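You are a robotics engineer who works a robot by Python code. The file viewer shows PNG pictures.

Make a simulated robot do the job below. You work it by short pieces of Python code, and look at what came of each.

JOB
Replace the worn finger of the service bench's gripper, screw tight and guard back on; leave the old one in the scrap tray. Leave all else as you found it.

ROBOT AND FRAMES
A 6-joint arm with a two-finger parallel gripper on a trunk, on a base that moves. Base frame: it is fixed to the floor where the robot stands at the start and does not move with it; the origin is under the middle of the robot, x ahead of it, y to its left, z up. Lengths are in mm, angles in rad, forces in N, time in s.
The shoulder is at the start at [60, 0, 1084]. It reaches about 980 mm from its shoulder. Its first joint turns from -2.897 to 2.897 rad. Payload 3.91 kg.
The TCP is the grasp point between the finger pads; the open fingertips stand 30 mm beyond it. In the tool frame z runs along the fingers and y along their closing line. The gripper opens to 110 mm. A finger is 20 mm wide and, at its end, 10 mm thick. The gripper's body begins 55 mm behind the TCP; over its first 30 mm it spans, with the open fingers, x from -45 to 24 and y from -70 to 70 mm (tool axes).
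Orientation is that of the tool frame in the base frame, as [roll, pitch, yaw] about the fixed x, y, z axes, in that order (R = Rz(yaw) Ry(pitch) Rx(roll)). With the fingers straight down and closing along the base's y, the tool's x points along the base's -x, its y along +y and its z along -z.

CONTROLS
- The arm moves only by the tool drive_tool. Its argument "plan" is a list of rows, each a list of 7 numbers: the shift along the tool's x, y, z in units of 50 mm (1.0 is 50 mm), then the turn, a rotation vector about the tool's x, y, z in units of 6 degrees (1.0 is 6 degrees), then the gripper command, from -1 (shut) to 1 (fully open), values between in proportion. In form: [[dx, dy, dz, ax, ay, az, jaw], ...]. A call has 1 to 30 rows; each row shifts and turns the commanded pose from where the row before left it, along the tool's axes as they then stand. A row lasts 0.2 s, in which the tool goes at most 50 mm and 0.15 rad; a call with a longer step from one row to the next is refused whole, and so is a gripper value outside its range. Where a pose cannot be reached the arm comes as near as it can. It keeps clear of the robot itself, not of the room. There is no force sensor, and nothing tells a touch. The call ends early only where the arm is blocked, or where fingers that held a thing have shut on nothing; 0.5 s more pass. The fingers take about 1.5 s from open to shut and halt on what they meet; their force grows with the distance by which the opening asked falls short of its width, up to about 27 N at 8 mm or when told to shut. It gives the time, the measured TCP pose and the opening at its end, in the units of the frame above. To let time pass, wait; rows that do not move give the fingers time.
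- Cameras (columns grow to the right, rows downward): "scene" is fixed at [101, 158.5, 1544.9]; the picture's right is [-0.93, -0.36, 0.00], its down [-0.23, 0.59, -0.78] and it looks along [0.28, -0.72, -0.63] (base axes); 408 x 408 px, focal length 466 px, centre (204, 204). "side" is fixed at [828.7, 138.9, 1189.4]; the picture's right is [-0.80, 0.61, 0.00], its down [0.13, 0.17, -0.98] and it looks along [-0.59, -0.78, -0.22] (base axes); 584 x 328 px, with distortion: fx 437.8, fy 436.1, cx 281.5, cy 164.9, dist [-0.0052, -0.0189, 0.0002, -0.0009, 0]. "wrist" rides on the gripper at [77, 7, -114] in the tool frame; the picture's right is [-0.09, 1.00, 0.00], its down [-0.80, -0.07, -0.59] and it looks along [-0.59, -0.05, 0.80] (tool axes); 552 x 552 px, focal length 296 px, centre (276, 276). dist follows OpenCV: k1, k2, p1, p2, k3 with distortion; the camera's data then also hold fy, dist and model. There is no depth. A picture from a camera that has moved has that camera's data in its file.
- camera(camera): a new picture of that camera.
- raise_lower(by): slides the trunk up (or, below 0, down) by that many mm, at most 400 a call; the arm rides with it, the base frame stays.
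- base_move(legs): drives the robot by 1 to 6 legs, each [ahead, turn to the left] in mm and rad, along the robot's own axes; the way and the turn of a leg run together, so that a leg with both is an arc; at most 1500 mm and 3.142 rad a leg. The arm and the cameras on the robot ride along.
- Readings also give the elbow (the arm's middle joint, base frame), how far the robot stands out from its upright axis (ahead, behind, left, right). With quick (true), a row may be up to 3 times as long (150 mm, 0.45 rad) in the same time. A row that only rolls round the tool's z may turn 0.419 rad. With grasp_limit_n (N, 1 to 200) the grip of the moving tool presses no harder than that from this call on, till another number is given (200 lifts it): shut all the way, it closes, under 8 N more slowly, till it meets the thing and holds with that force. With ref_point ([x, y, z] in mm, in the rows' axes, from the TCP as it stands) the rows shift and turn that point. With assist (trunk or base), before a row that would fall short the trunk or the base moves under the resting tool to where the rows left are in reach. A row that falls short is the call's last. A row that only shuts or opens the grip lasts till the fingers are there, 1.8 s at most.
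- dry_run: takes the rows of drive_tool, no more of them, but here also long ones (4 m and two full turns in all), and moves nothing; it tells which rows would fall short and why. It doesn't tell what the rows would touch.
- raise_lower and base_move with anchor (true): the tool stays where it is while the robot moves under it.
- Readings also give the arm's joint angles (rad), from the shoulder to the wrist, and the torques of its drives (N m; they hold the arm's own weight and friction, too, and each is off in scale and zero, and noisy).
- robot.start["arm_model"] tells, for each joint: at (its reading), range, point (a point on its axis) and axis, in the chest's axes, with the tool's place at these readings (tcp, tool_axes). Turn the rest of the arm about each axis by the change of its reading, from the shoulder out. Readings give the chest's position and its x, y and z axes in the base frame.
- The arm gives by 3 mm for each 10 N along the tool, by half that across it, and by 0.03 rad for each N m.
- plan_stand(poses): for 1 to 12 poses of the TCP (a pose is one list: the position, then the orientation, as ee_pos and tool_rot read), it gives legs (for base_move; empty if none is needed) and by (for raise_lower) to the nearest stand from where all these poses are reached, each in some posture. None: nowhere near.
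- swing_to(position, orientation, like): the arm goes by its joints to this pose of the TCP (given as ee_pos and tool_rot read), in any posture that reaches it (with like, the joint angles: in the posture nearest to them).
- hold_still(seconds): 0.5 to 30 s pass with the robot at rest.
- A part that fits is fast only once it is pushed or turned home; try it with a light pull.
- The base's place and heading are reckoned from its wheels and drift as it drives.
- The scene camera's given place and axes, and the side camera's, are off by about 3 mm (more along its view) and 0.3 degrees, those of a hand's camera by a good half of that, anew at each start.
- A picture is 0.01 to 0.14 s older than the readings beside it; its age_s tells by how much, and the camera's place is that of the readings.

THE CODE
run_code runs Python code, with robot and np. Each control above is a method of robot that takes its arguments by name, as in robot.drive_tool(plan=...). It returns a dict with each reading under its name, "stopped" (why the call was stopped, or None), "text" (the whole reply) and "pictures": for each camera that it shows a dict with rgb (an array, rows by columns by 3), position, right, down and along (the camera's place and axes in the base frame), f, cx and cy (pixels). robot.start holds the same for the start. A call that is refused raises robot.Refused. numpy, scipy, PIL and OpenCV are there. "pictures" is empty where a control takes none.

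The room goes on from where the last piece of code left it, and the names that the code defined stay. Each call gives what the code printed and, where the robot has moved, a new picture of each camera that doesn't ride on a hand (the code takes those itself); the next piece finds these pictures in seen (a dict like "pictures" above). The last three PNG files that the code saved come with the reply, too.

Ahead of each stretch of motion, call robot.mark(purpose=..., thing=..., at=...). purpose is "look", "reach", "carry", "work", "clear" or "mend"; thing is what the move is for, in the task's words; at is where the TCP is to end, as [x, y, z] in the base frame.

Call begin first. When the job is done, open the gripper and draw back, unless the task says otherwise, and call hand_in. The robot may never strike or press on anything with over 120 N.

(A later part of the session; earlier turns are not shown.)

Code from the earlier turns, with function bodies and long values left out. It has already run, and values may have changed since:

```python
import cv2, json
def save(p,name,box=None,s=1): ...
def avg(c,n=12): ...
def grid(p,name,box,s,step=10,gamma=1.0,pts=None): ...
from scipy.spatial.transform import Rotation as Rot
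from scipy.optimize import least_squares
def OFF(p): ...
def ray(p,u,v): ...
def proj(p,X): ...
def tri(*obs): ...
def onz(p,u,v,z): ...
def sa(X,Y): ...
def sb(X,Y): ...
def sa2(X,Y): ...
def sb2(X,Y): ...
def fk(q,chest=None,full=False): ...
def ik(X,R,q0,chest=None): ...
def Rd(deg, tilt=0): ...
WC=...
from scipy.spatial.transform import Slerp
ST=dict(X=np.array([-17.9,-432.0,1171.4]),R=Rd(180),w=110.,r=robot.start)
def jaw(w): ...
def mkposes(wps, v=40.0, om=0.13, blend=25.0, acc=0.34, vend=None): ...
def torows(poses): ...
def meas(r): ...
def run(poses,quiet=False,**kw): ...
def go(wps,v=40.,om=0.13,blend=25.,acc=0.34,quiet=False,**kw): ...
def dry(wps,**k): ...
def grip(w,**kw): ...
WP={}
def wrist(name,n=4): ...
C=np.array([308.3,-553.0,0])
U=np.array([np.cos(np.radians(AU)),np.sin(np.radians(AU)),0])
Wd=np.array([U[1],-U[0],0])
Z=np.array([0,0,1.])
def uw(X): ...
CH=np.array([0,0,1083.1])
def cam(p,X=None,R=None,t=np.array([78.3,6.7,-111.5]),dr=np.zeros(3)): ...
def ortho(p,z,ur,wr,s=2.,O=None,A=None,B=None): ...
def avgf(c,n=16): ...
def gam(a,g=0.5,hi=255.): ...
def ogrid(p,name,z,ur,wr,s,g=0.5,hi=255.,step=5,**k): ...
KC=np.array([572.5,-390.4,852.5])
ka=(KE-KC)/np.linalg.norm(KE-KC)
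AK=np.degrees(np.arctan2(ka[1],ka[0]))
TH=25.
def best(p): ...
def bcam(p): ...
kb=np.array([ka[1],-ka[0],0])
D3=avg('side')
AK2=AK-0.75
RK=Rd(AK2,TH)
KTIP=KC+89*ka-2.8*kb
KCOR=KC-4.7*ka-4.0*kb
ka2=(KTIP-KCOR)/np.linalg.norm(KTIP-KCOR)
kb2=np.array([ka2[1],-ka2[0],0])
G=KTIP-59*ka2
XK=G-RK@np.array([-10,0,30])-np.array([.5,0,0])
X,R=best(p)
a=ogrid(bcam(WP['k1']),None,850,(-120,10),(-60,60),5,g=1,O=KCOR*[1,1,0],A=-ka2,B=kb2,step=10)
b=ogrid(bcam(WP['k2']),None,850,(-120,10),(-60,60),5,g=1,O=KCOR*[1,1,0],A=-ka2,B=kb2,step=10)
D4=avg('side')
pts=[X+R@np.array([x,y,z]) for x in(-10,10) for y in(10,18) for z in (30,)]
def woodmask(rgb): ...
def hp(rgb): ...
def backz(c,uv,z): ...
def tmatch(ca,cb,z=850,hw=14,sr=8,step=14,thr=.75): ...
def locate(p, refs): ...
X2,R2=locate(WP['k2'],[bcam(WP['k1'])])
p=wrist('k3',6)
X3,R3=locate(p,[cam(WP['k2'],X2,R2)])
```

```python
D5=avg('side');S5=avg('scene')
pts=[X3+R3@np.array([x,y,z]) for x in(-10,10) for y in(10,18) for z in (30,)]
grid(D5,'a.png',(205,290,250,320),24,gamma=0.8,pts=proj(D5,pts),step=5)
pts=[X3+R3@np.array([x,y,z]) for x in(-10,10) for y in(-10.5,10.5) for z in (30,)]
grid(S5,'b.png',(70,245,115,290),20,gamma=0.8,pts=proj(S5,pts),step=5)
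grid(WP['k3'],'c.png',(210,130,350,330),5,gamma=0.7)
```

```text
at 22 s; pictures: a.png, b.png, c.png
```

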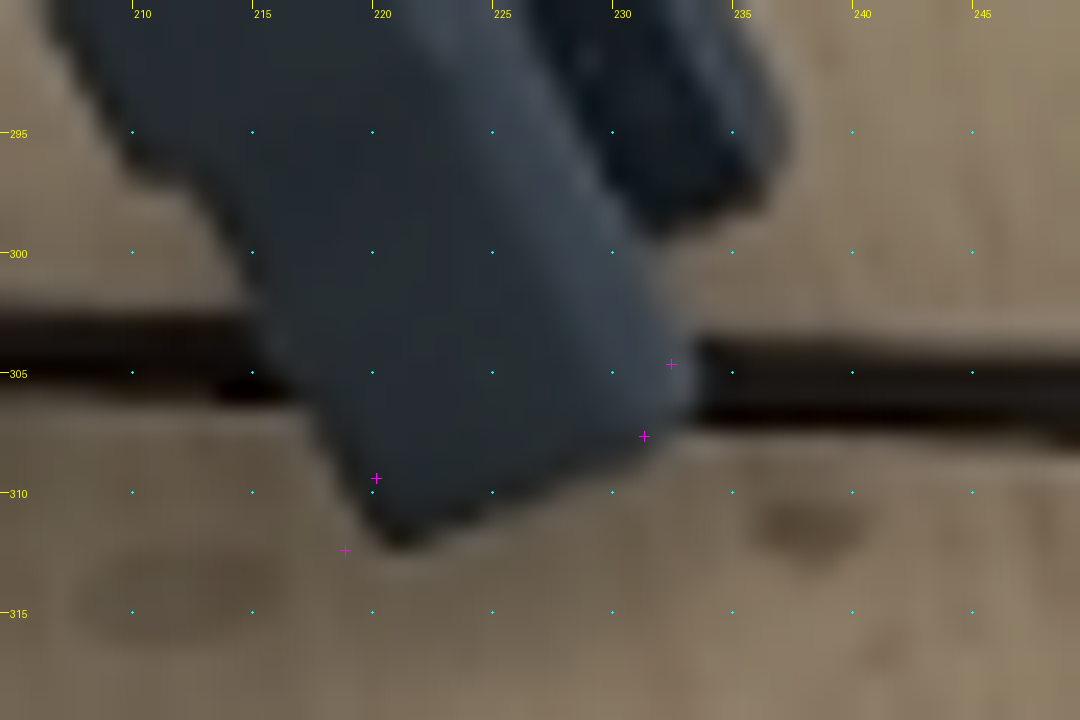

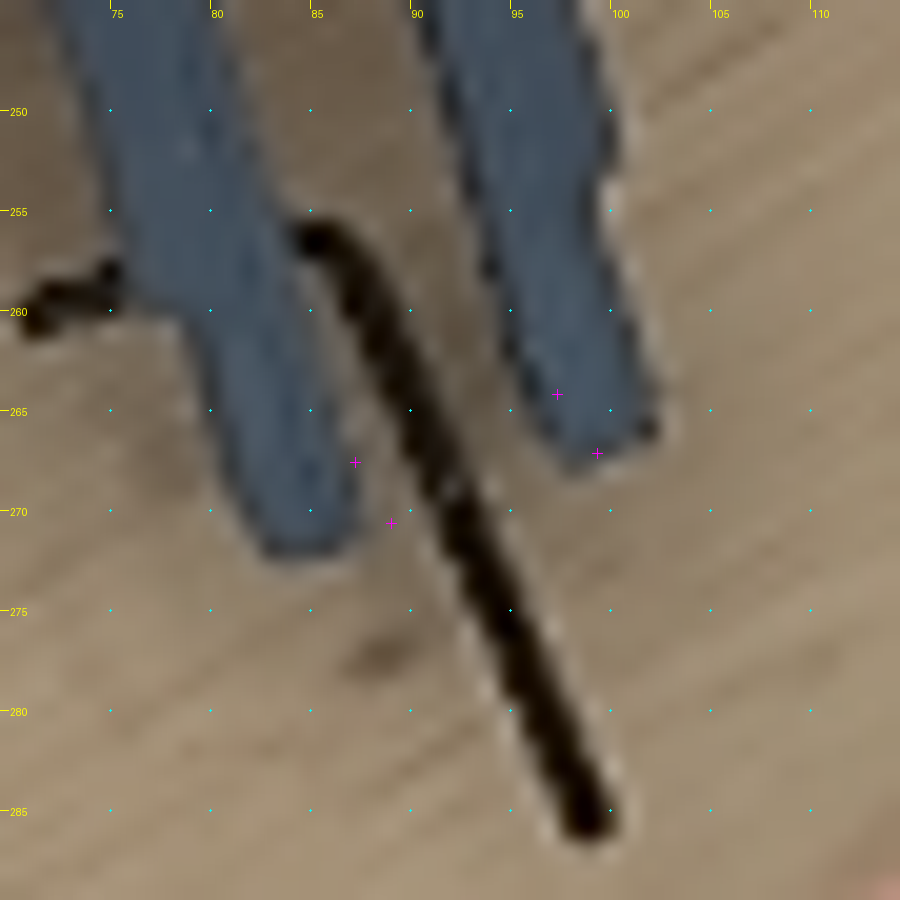

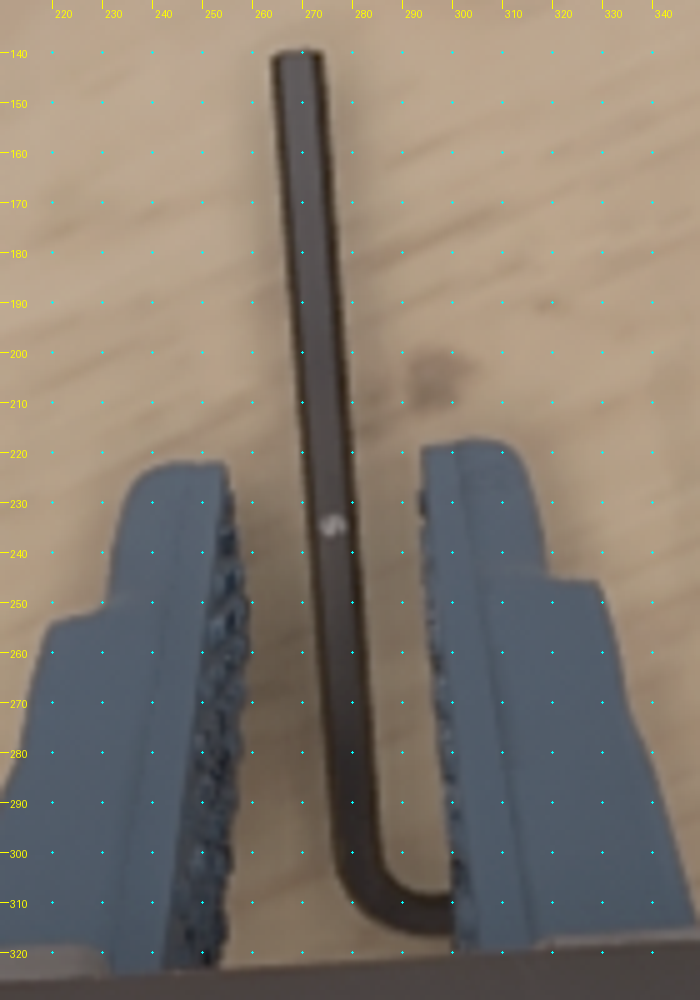

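```python
run([(XK-Z*1.3,RK,17),(XK-Z*1.3,RK,0)])
p=wrist('k4',6);X4,R4=locate(p,[cam(WP['k3'],X3,R3)]);print(X4,X4-X3)
grid(WP['k4'],'c.png',(210,130,350,330),5,gamma=0.7)
D5=avg('side',4);grid(D5,'a.png',(185,275,270,325),12,gamma=0.7)
```

```text
t 23.3 pos [ 550.8 -375.3  881.9] err [0.85 0.16 1.78] rot err deg [-0.03  0.16  0.21] w 5.0 
   q [0.665, 1.091, 0.0, 1.047, 0.031, 1.438, 0.066] tq [0.33, -30.55, -1.3, -7.94, -0.23, 0.22, -0.2] chest z 1083.1
k4 cam in tool [  76.18    6.29 -112.97]
n 442 res px 0.09477182680170416 d [-0.07  0.25 -0.95  0.13 -0.    0.04]
[ 550.63 -375.79  880.4 ] [ 0.72 -0.47 -0.13]
at 23 s; pictures: scene, side, c.png, a.png
```

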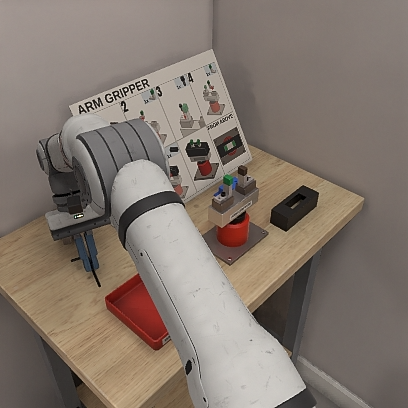

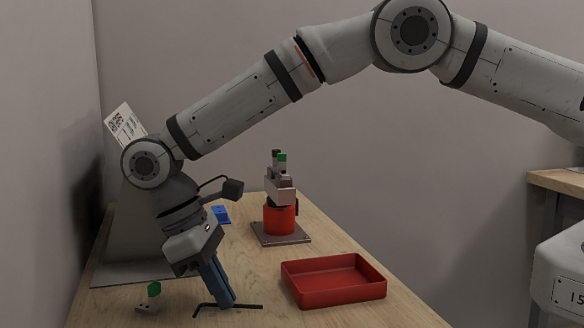

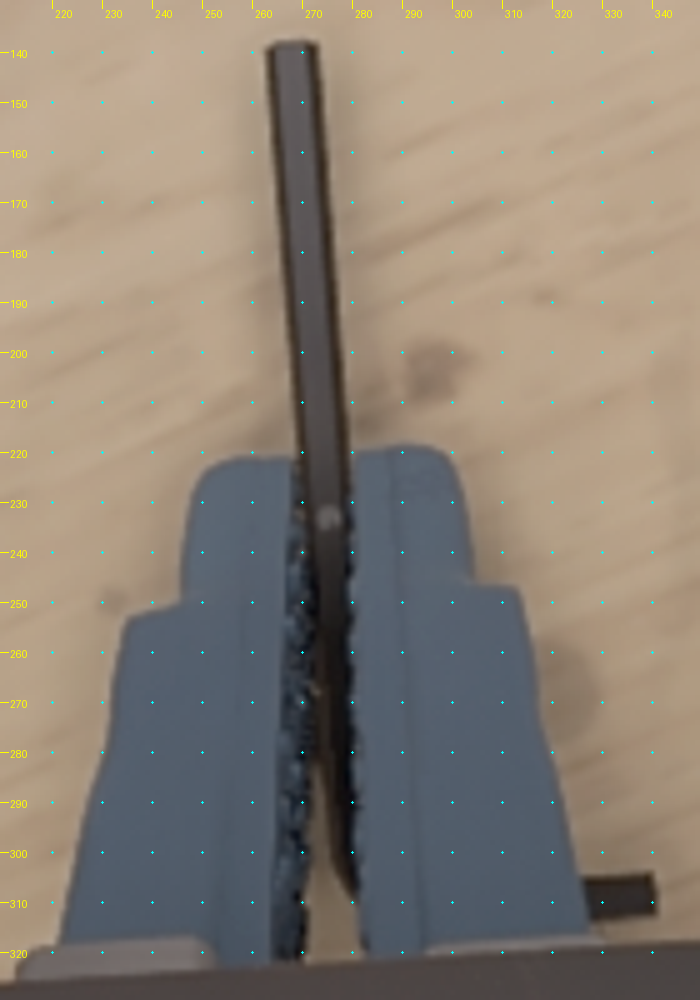

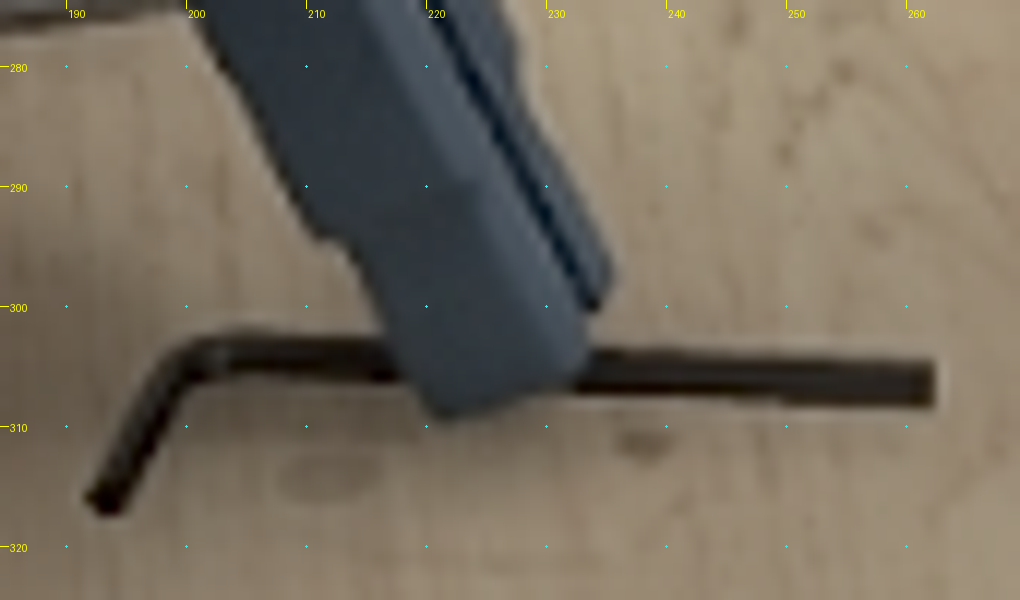

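```python
robot.mark(purpose='carry',thing='hex key',at=[266,-592,1066])
go([(XK+Z*25,)],v=12)
p=wrist('k5',6);X5,R5=locate(p,[cam(WP['k4'],X4,R4)]);print(X5)
grid(WP['k5'],'c.png',(210,130,350,330),5,gamma=0.7)
D6=avg('side',6);grid(D6,'a.png',(185,265,270,325),12,gamma=0.7)
```

```text
t 24.6 pos [ 550.3 -377.5  905.9] err [ 0.35 -2.04 -0.52] rot err deg [-0.15  0.03  0.15] w 5.0 
   q [0.663, 1.056, 0.0, 1.045, 0.031, 1.477, 0.068] tq [0.03, -30.16, -0.5, -9.38, -0.19, 0.53, -0.26] chest z 1083.1
k5 cam in tool [  77.62    8.36 -114.69]
n 455 res px 0.07996673480994332 d [ 0.09  0.58 -1.05  0.05 -0.08  0.05]
[ 550.95 -375.88  905.51]
at 25 s; pictures: scene, side, c.png, a.png
```

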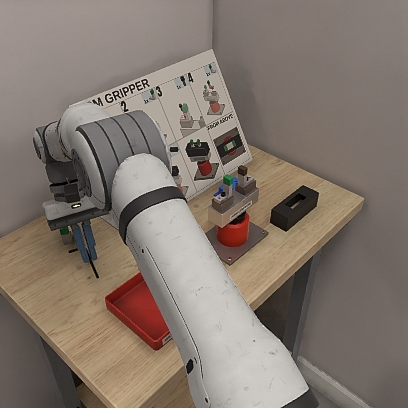

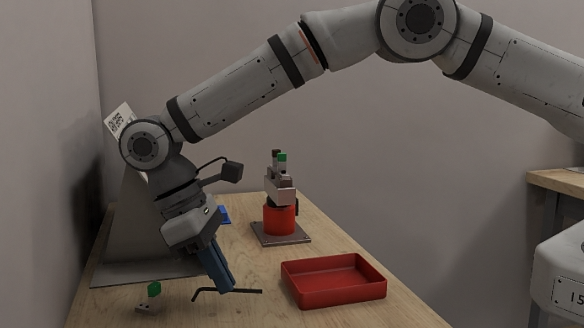

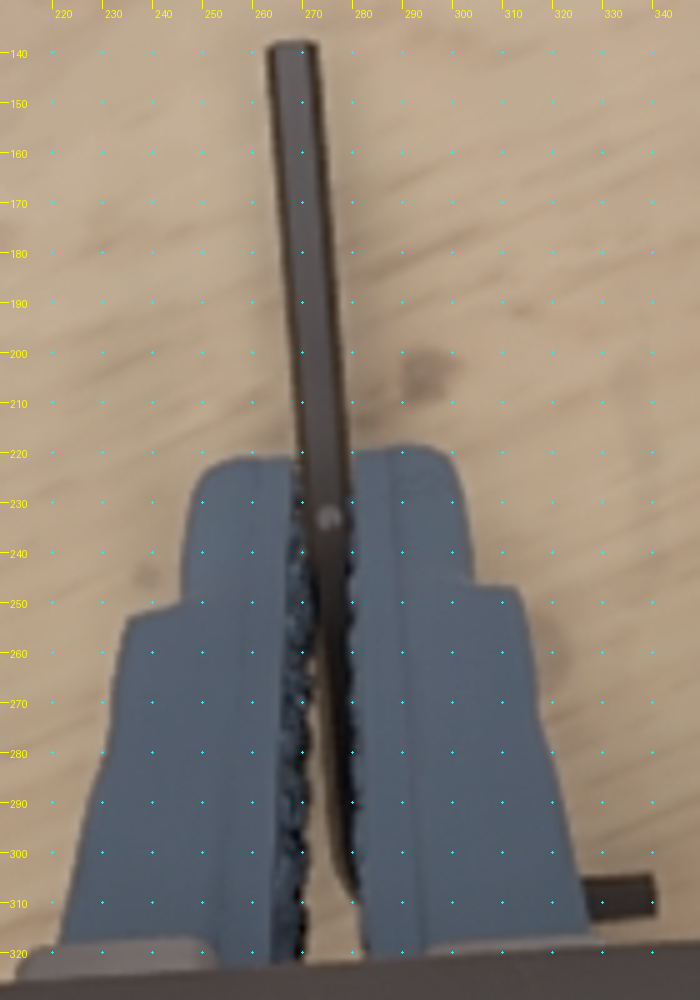

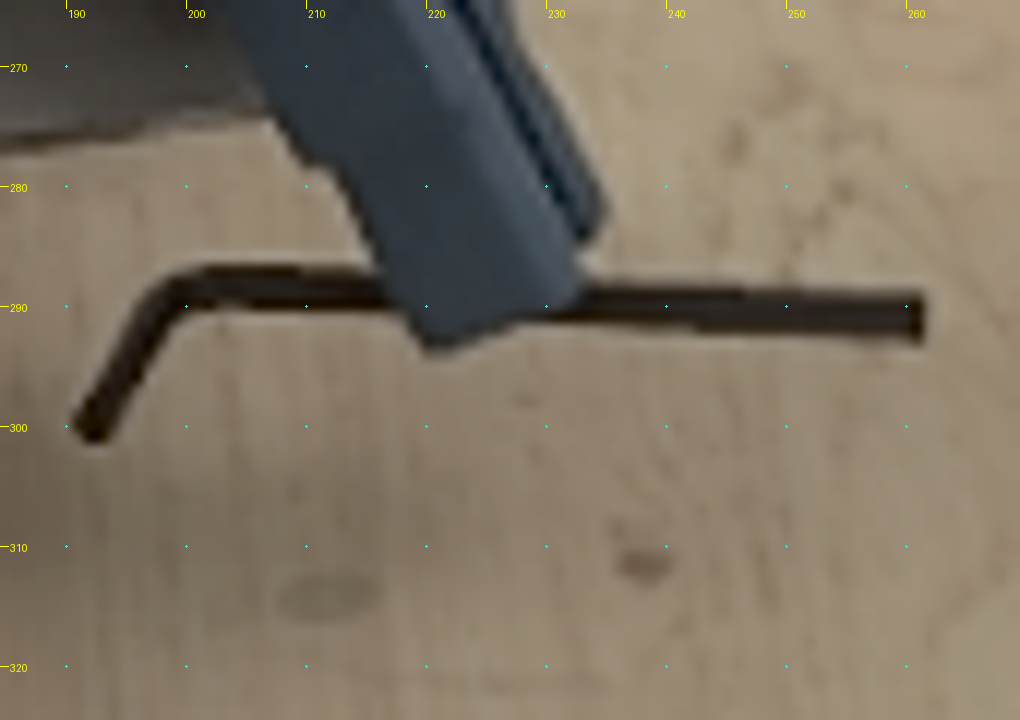

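```python
import time, itertools
HE=dict(t=np.array([78.3,6.7,-111.5]),dr=np.zeros(3),tz=850.)
def cam(p,X=None,R=None,t=None,dr=None):
    if X is None: X,R=p['pose'] if 'pose' in p else best(p)
    t=HE['t'] if t is None else t;dr=HE['dr'] if dr is None else dr
    M=R@Rot.from_rotvec(dr).as_matrix()
    return dict(rgb=p['rgb'],position=X+R@t,right=M@WC['right'],down=M@WC['down'],along=M@WC['along'],f=296.2,cx=276.,cy=276.)
MT={}
def addpairs(prs,maxn=80):
    for a,b in prs:
        m=tmatch(cam(WP[a]),cam(WP[b]),HE['tz'])
        if len(m)>maxn:m=m[np.linspace(0,len(m)-1,maxn).astype(int)]
        print(a,b,len(m),end='; ')
        if len(m)>=4:MT[a,b]=m
    print()
PT={}  # name -> list of (view,u,v)
def BA():
    names=sorted({n for k in MT for n in k}|{o[0] for v in PT.values() for o in v});B={n:best(WP[n]) for n in names}
    def un(z):
        t=np.array([77,7,-114.])+z[:3];dr=np.radians(z[3:6]);tz=850+z[6]
        ps={n:(B[n][0]+z[7+6*i:10+6*i],Rot.from_rotvec(np.radians(z[10+6*i:13+6*i])).as_matrix()@B[n][1]) for i,n in enumerate(names)}
        return t,dr,tz,ps
    def f(z):
        t,dr,tz,ps=un(z);cs={n:cam(WP[n],*ps[n],t,dr) for n in names};r=[z[:3]/2.5,z[3:6]/.2,[z[6]/2],(z[7:].reshape(-1,6)/[.5,.5,.5,.06,.06,.06]).ravel()]
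        r.append([((ps['k4'][0]+ps['k4'][1]@[-10,0,30])[2]-tz)/.5])
        c0=cam(WP['k4'],np.zeros(3),np.eye(3),t,dr);q=proj(c0,[[10,0,30]])[0];r.append([(q[0]-274.3)/.4,(q[1]-220.5)/1.5])
        for (a,b),m in MT.items(): r.append((proj(cs[b],backz(cs[a],m[:,:2],tz))-m[:,2:]).ravel()/.4)
        for k,ob in PT.items():
            X,_=tri(*[(cs[n],u,v) for n,u,v in ob]);r+= [(proj(cs[n],X)[0]-[u,v])/.4 for n,u,v in ob]
        return np.concatenate(r)
    s=least_squares(f,np.zeros(7+6*len(names)),loss='soft_l1',f_scale=1.5,max_nfev=15)
    t,dr,tz,ps=un(s.x);HE.update(t=t,dr=dr,tz=tz)
    sd=np.sqrt(np.diag(np.linalg.inv(s.jac.T@s.jac)))[:7]
    print('t',t,'dr',np.degrees(dr),'tz',round(tz,2),'sd',sd,'cost',s.cost,len(s.fun))
    for i,n in enumerate(names):
        WP[n]['pose']=ps[n];print(n,'d',s.x[7+6*i:13+6*i],'vs cmd',ps[n][0]-WP[n]['cmd'][0])
t0=time.time()
addpairs([('g1','g2'),('g2','g3'),('g1','g4'),('g4','s1'),('g2','s1'),('s1','s2'),('g1','s2'),('g2','s2'),('s1','g6'),('k1','k2'),('k2','k3'),('k3','k4'),('k5','k4'),('k1','k5'),('g1','k1'),('s2','k1')])
BA();print(time.time()-t0)
a=ogrid(cam(WP['s2']),None,995,(-60,-20),(-15,15),22);b=ogrid(cam(WP['s1']),None,995,(-60,-20),(-15,15),22)
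save(np.hstack([a,b]),'a.png')
a=ogrid(cam(WP['s2']),None,989,(-60,-20),(-15,15),22);b=ogrid(cam(WP['s1']),None,989,(-60,-20),(-15,15),22)
save(np.hstack([a,b]),'b.png')
```

```text
g1 g2 80; g2 g3 80; g1 g4 80; g4 s1 80; g2 s1 80; s1 s2 46; g1 s2 67; g2 s2 80; s1 g6 7; k1 k2 80; k2 k3 80; k3 k4 80; k5 k4 80; k1 k5 80; g1 k1 0; s2 k1 0; 
t [  77.83    6.46 -110.42] dr [ 0.03  0.09 -0.1 ] tz 849.98 sd [0.93 0.41 0.83 0.11 0.12 0.15 0.56] cost 278.8021816322434 2082
g1 d [ 0.06  0.12 -0.05  0.02  0.    0.02] vs cmd [0.93 0.26 0.74]
g2 d [-0.16  0.61 -0.03  0.02  0.02  0.02] vs cmd [ 0.89 -0.61  0.27]
g3 d [ 0.28 -0.16 -0.43  0.   -0.02  0.03] vs cmd [-0.09 -0.4   0.36]
g4 d [ 0.98  0.2   0.09 -0.01 -0.02 -0.05] vs cmd [1.28 0.11 1.07]
g6 d [-0.1   0.01 -0.11  0.    0.   -0.  ] vs cmd [ 0.11 -1.77 -0.05]
k1 d [ 0.13 -0.57  0.58 -0.03  0.05 -0.03] vs cmd [ 0.65 -0.61 -0.49]
k2 d [-0.25  0.28  0.84  0.02 -0.04  0.07] vs cmd [ 0.67 -0.98  0.79]
k3 d [-0.12  0.4  -0.27 -0.    0.01 -0.02] vs cmd [-0.03 -0.32  0.24]
k4 d [-0.01 -0.23 -0.17  0.04 -0.01  0.  ] vs cmd [ 0.74 -0.81  1.07]
k5 d [ 0.25  0.06 -0.41 -0.01 -0.01 -0.  ] vs cmd [ 1.16 -0.95 -0.27]
s1 d [-0.45 -0.6  -0.23  0.    0.03  0.  ] vs cmd [ 1.38 -1.09 -0.98]
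s2 d [-0.29 -0.17  0.75 -0.04 -0.03 -0.02] vs cmd [0.58 0.06 0.3 ]
4.284653663635254
at 25 s; pictures: a.png, b.png
```

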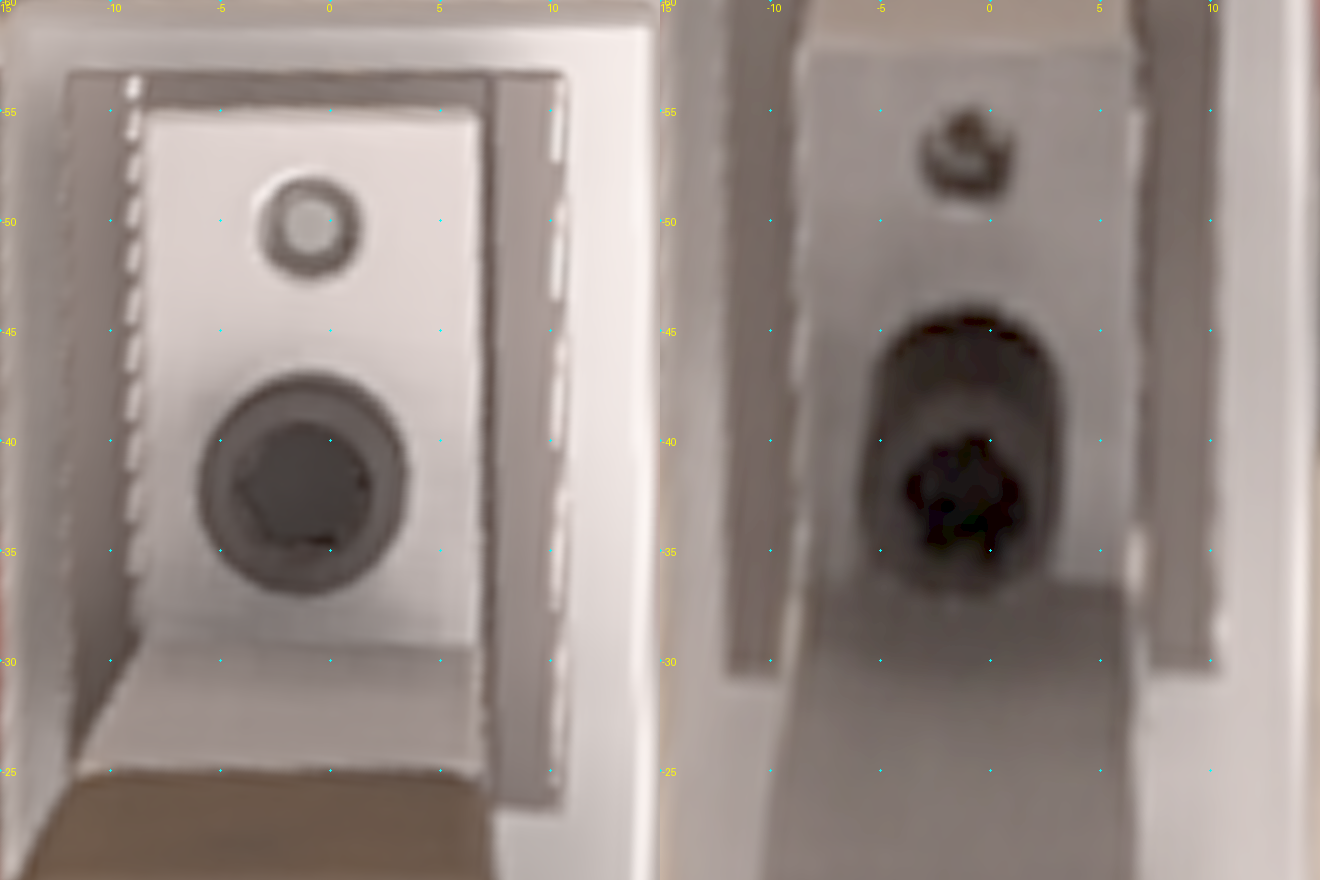

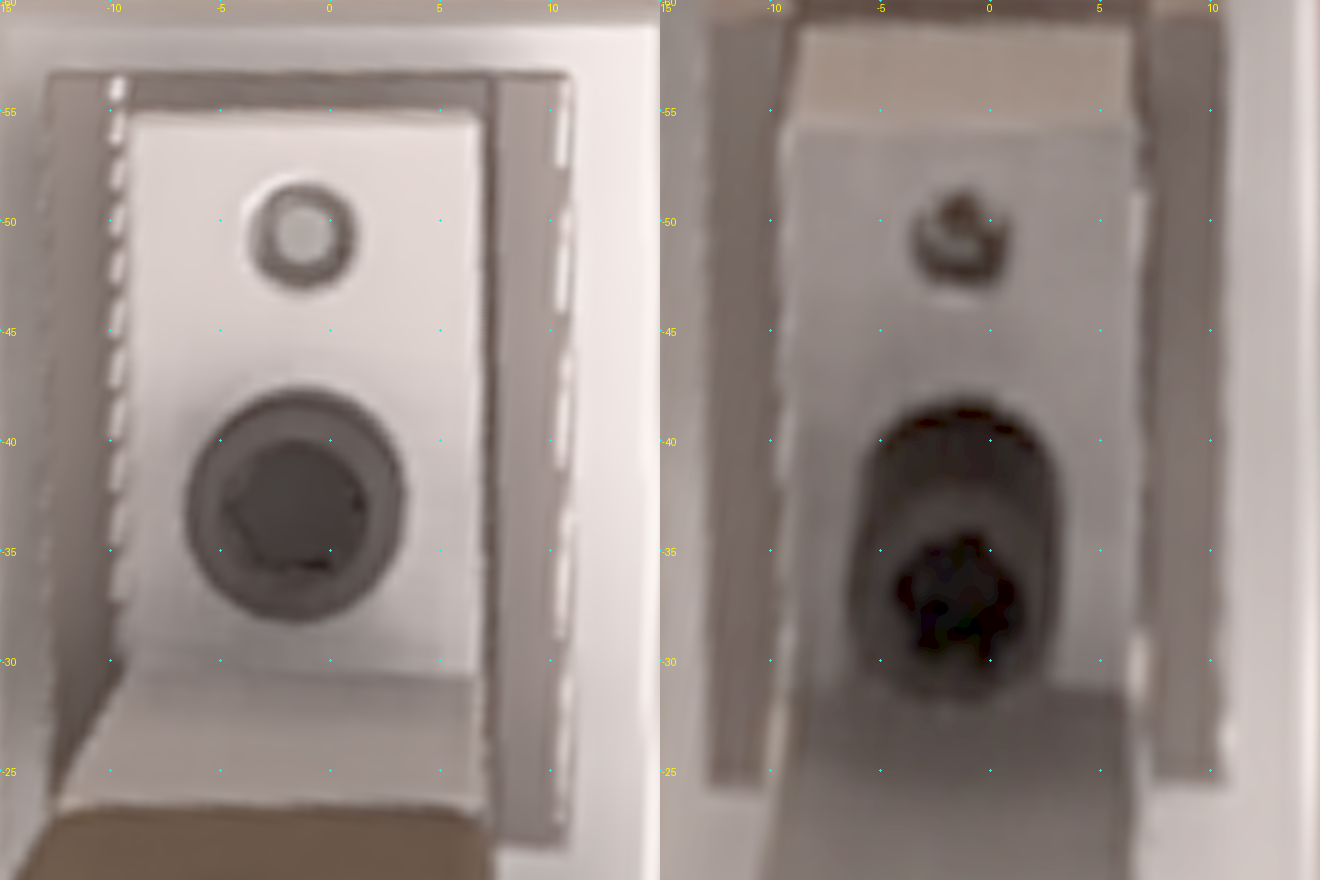

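```python
X4,R4=WP['k4']['pose'];c4=cam(WP['k4'])
tip=R4.T@(onz(c4,268.1,138.3,852.5)-X4);mid=R4.T@(onz(c4,274.4,215,852.5)-X4);se=R4.T@(onz(c4,340.7,308.6,852.5)-X4)
kax=(tip-mid)/np.linalg.norm(tip-mid);print(tip,mid,se,kax,np.degrees(np.arctan2(kax[2],kax[0])),'len',(tip-se)@kax)
SC=C-37.6*U+1.2*Wd+Z*995.4;print(SC)
RI=Rd(187.6,TH-90);XI=SC-RI@tip;print(XI,RI@kax)
Rm=Slerp([0,1],Rot.from_matrix([RK,RI]))(0.45).as_matrix()
wps=[(np.array([450,-415,1085.]),Rm),(XI+Z*62-8*U,RI),(XI+Z*38-2*U,),(XI+Z*8,)]
ps=mkposes(wps,v=[45,45,22,12],om=.14,blend=60)
q=ST['r']['joint angles']
for X,R,w in ps:
    q,e=ik(X,R,q,CH);print(uw(X+R@tip),uw(X+R@[90,0,-120]),q,round(e,1))
print(robot.dry_run(plan=torows(ps))['text'])
```

```text
[44.78 -0.07 52.63] [ 9.96  0.03 36.33] [-39.55  33.22  13.1 ] [ 0.91 -0.    0.42] 25.082936592271803 len 93.22248741839216
[ 295.08 -588.22  995.4 ]
[ 266.55 -591.95 1058.23] [ 0. -0. -1.]
[272.7   93.23 885.51] [ 261.55  116.16 1062.13] [0.67 1.   0.   1.12 0.04 1.42 0.04] 0.0
[262.38  86.45 901.36] [ 250.54   95.12 1079.21] [ 0.7   0.91  0.    1.22  0.05  1.33 -0.03] 0.0
[247.42  77.25 924.99] [ 233.63   64.94 1102.49] [ 0.73  0.79  0.    1.35  0.07  1.21 -0.14] 0.0
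[232.74  68.93 949.12] [ 215.95   35.96 1123.7 ] [ 0.77  0.69  0.    1.46  0.12  1.11 -0.27] 0.0
[218.38  61.39 973.85] [ 197.57    8.46 1143.  ] [ 0.82  0.59  0.    1.55  0.18  1.03 -0.41] 0.0
[202.62  54.49 996.97] [ 176.85  -17.36 1158.28] [ 0.87  0.5   0.    1.62  0.27  0.97 -0.58] 0.0
[ 181.62   47.98 1013.67] [ 150.04  -41.41 1164.86] [ 0.94  0.44  0.    1.67  0.38  0.93 -0.78] 0.0
[ 154.27   41.31 1024.08] [ 116.13  -63.95 1163.04] [ 1.03  0.41  0.    1.7   0.52  0.91 -1.01] 0.0
[ 121.77   34.81 1028.11] [  76.43  -84.35 1152.97] [ 1.12  0.42  0.    1.71  0.66  0.92 -1.26] 0.0
[  88.68   28.5  1031.78] [  35.64 -102.37 1140.89] [ 1.22  0.44  0.    1.7   0.8   0.97 -1.5 ] 0.0
[  56.     22.25 1036.39] [  -5.12 -117.91 1128.4 ] [ 1.31  0.48  0.    1.67  0.92  1.05 -1.7 ] 0.0
[  23.73   15.93 1041.96] [ -45.7  -130.94 1115.81] [ 1.39  0.53  0.    1.61  1.01  1.16 -1.87] 0.0
[  -7.04    9.85 1048.09] [ -84.87 -141.04 1103.03] [ 1.46  0.6   0.    1.54  1.08  1.27 -2.  ] 0.0
[ -28.37    7.08 1051.98] [-114.53 -145.07 1087.62] [ 1.51  0.67  0.    1.47  1.14  1.39 -2.11] 0.0
[ -41.57    1.2  1040.89] [-129.29 -150.88 1072.87] [ 1.54  0.71  0.    1.44  1.15  1.41 -2.14] 0.0
[ -39.27    1.2  1026.11] [-126.99 -150.88 1058.08] [ 1.54  0.73  0.    1.46  1.16  1.4  -2.17] 0.0
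[ -38.37    1.2  1014.97] [-126.09 -150.88 1046.95] [ 1.54  0.74  0.    1.47  1.16  1.39 -2.19] 0.0
[ -37.86    1.2  1007.26] [-125.58 -150.88 1039.23] [ 1.53  0.75  0.    1.47  1.16  1.38 -2.2 ] 0.0
[ -37.6    1.2 1003.4] [-125.32 -150.88 1035.37] [ 1.53  0.75  0.    1.48  1.16  1.38 -2.21] 0.0
every row is in reach
at 25 s; pictures: scene, side
```

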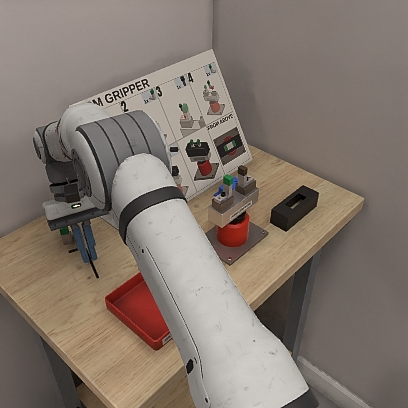

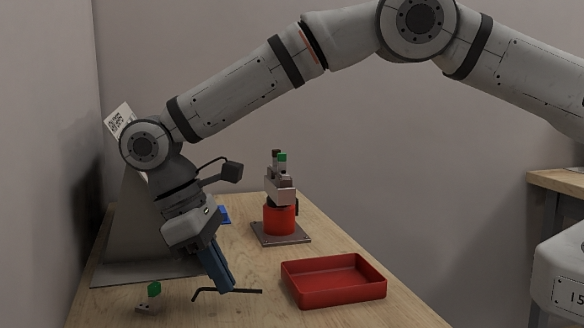

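```python
robot.mark(purpose='carry',thing='hex key',at=list(XI))
run(ps)
p=wrist('i1',16);save(p,'a.png',(0,0,552,345),2.5)
c=cam(p)
grid(p,'b.png',(225,85,315,175),11,gamma=0.55,step=5,pts=proj(c,[SC,SC-6*Z,C-49.4*U+1.2*Wd+989.4*Z]))
D7=avg('side',10);X,R=best(p);grid(D7,'c.png',(250,100,320,190),11,gamma=0.7,pts=proj(D7,[SC,SC+Z*40,SC+Z*90]))
```

```text
t 28.8 pos [ 266.7 -593.1 1066.4] err [ 0.15 -1.15  0.17] rot err deg [ 0.04 -0.03 -0.03] w 5.0 
   q [1.534, 0.754, 0.0, 1.471, 1.166, 1.381, -2.206] tq [-0.13, -26.87, -0.86, -8.82, 0.71, 0.48, -0.18] chest z 1083.1
i1 cam in tool [  76.72    6.5  -114.77]
at 29 s; pictures: scene, side, a.png, b.png, c.png
```

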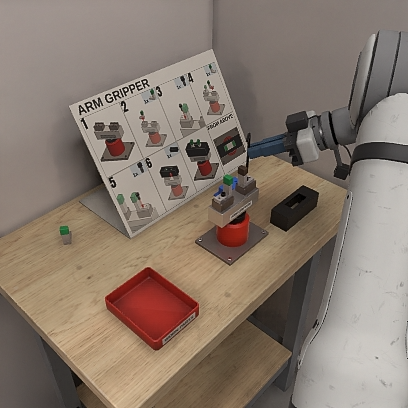

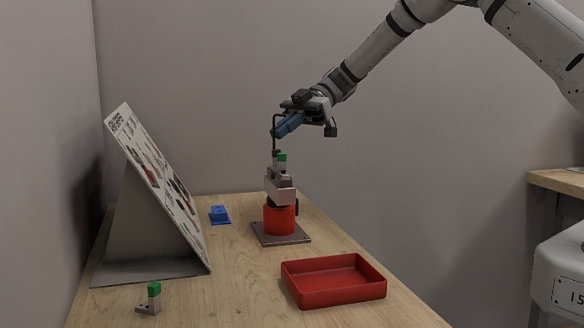

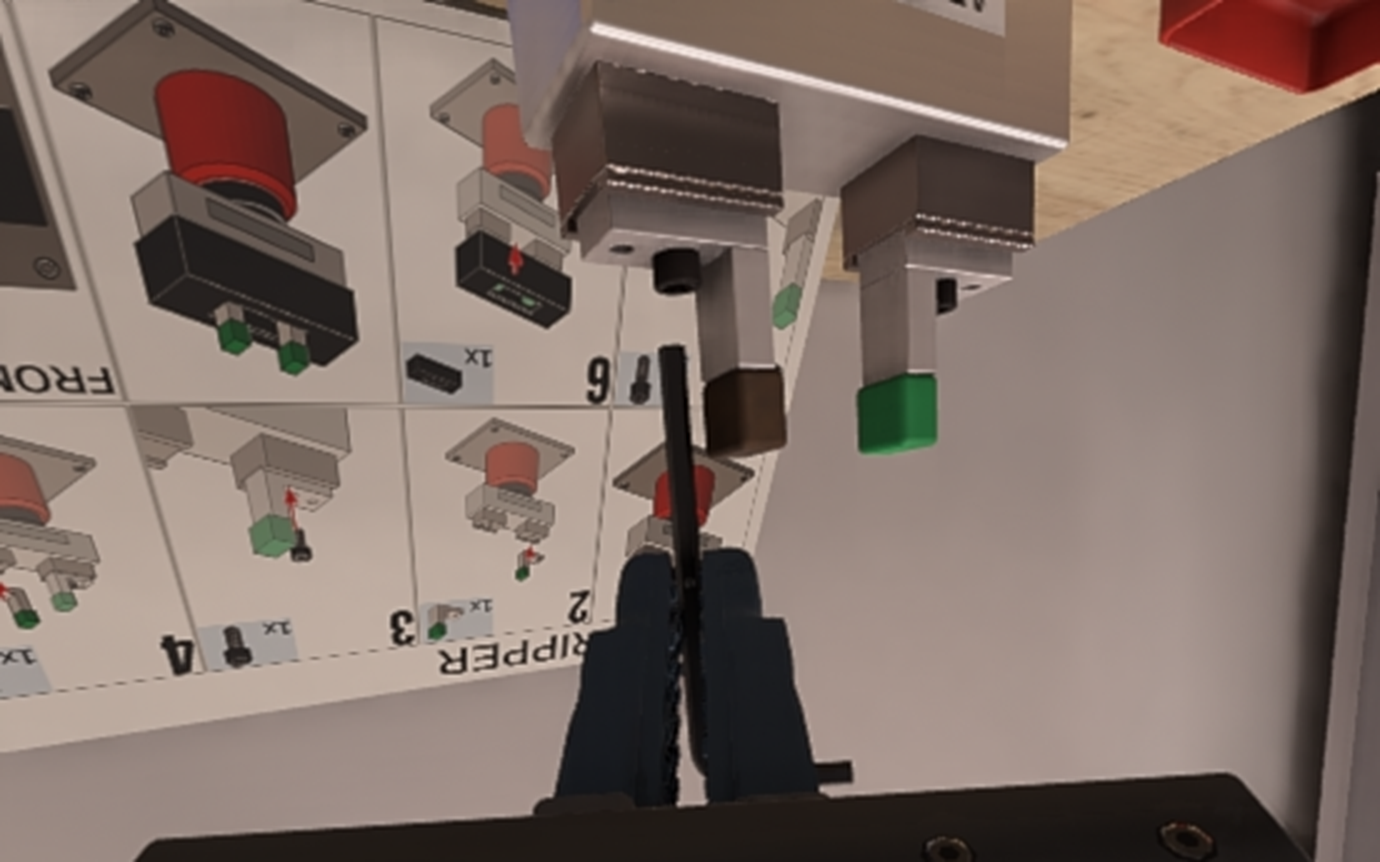

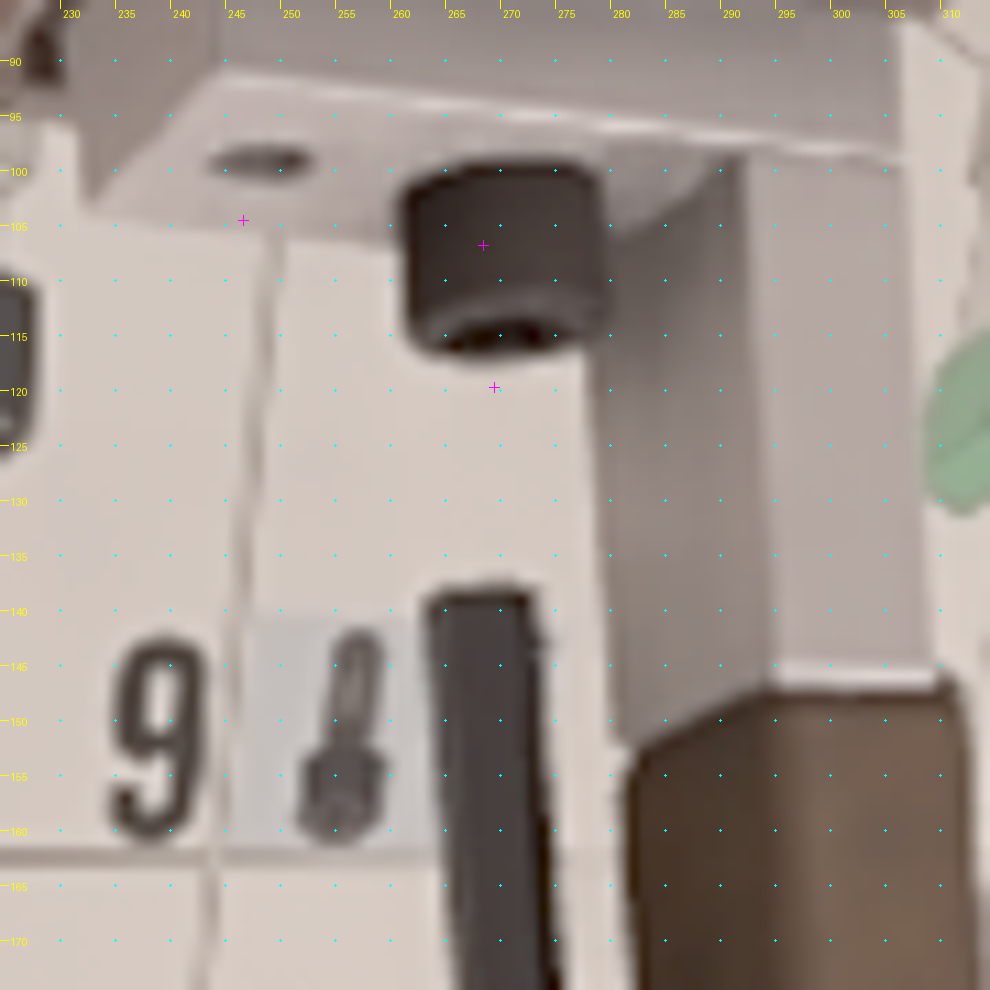

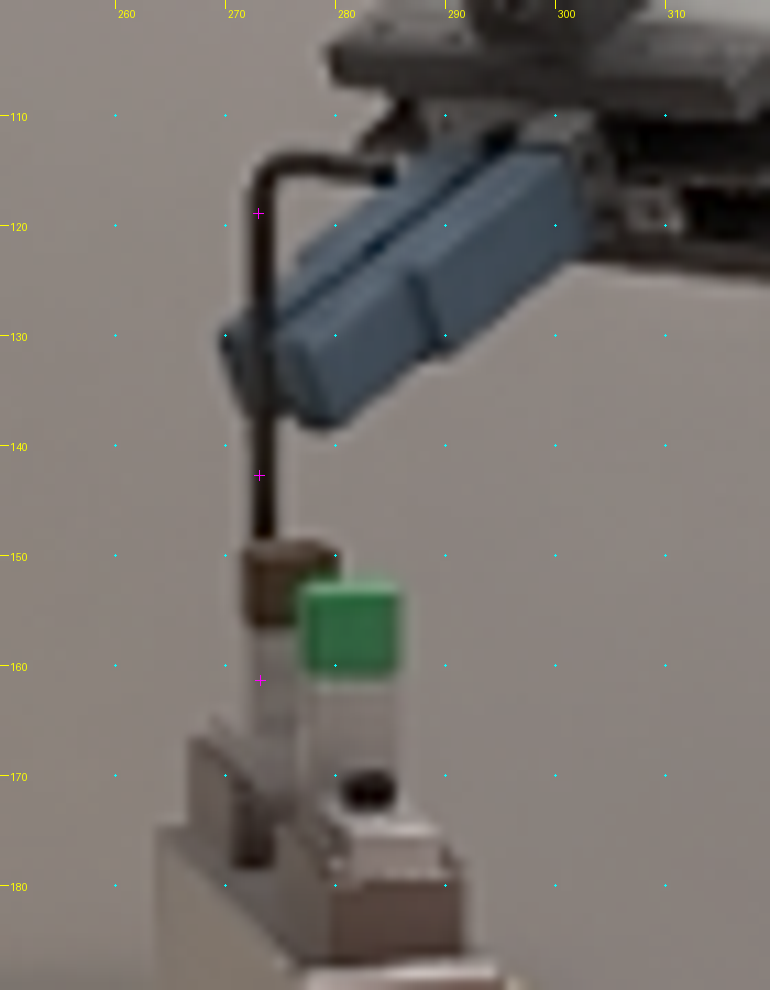

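```python
grid(WP['i1'],'a.png',(195,0,445,190),6,gamma=0.7,step=10)
grid(WP['s1'],'b.png',(225,180,325,325),8,gamma=0.6,step=10)
grid(WP['s2'],'c.png',(200,35,320,320),5,gamma=0.7,step=10)
```

```text
at 29 s; pictures: a.png, b.png, c.png
```

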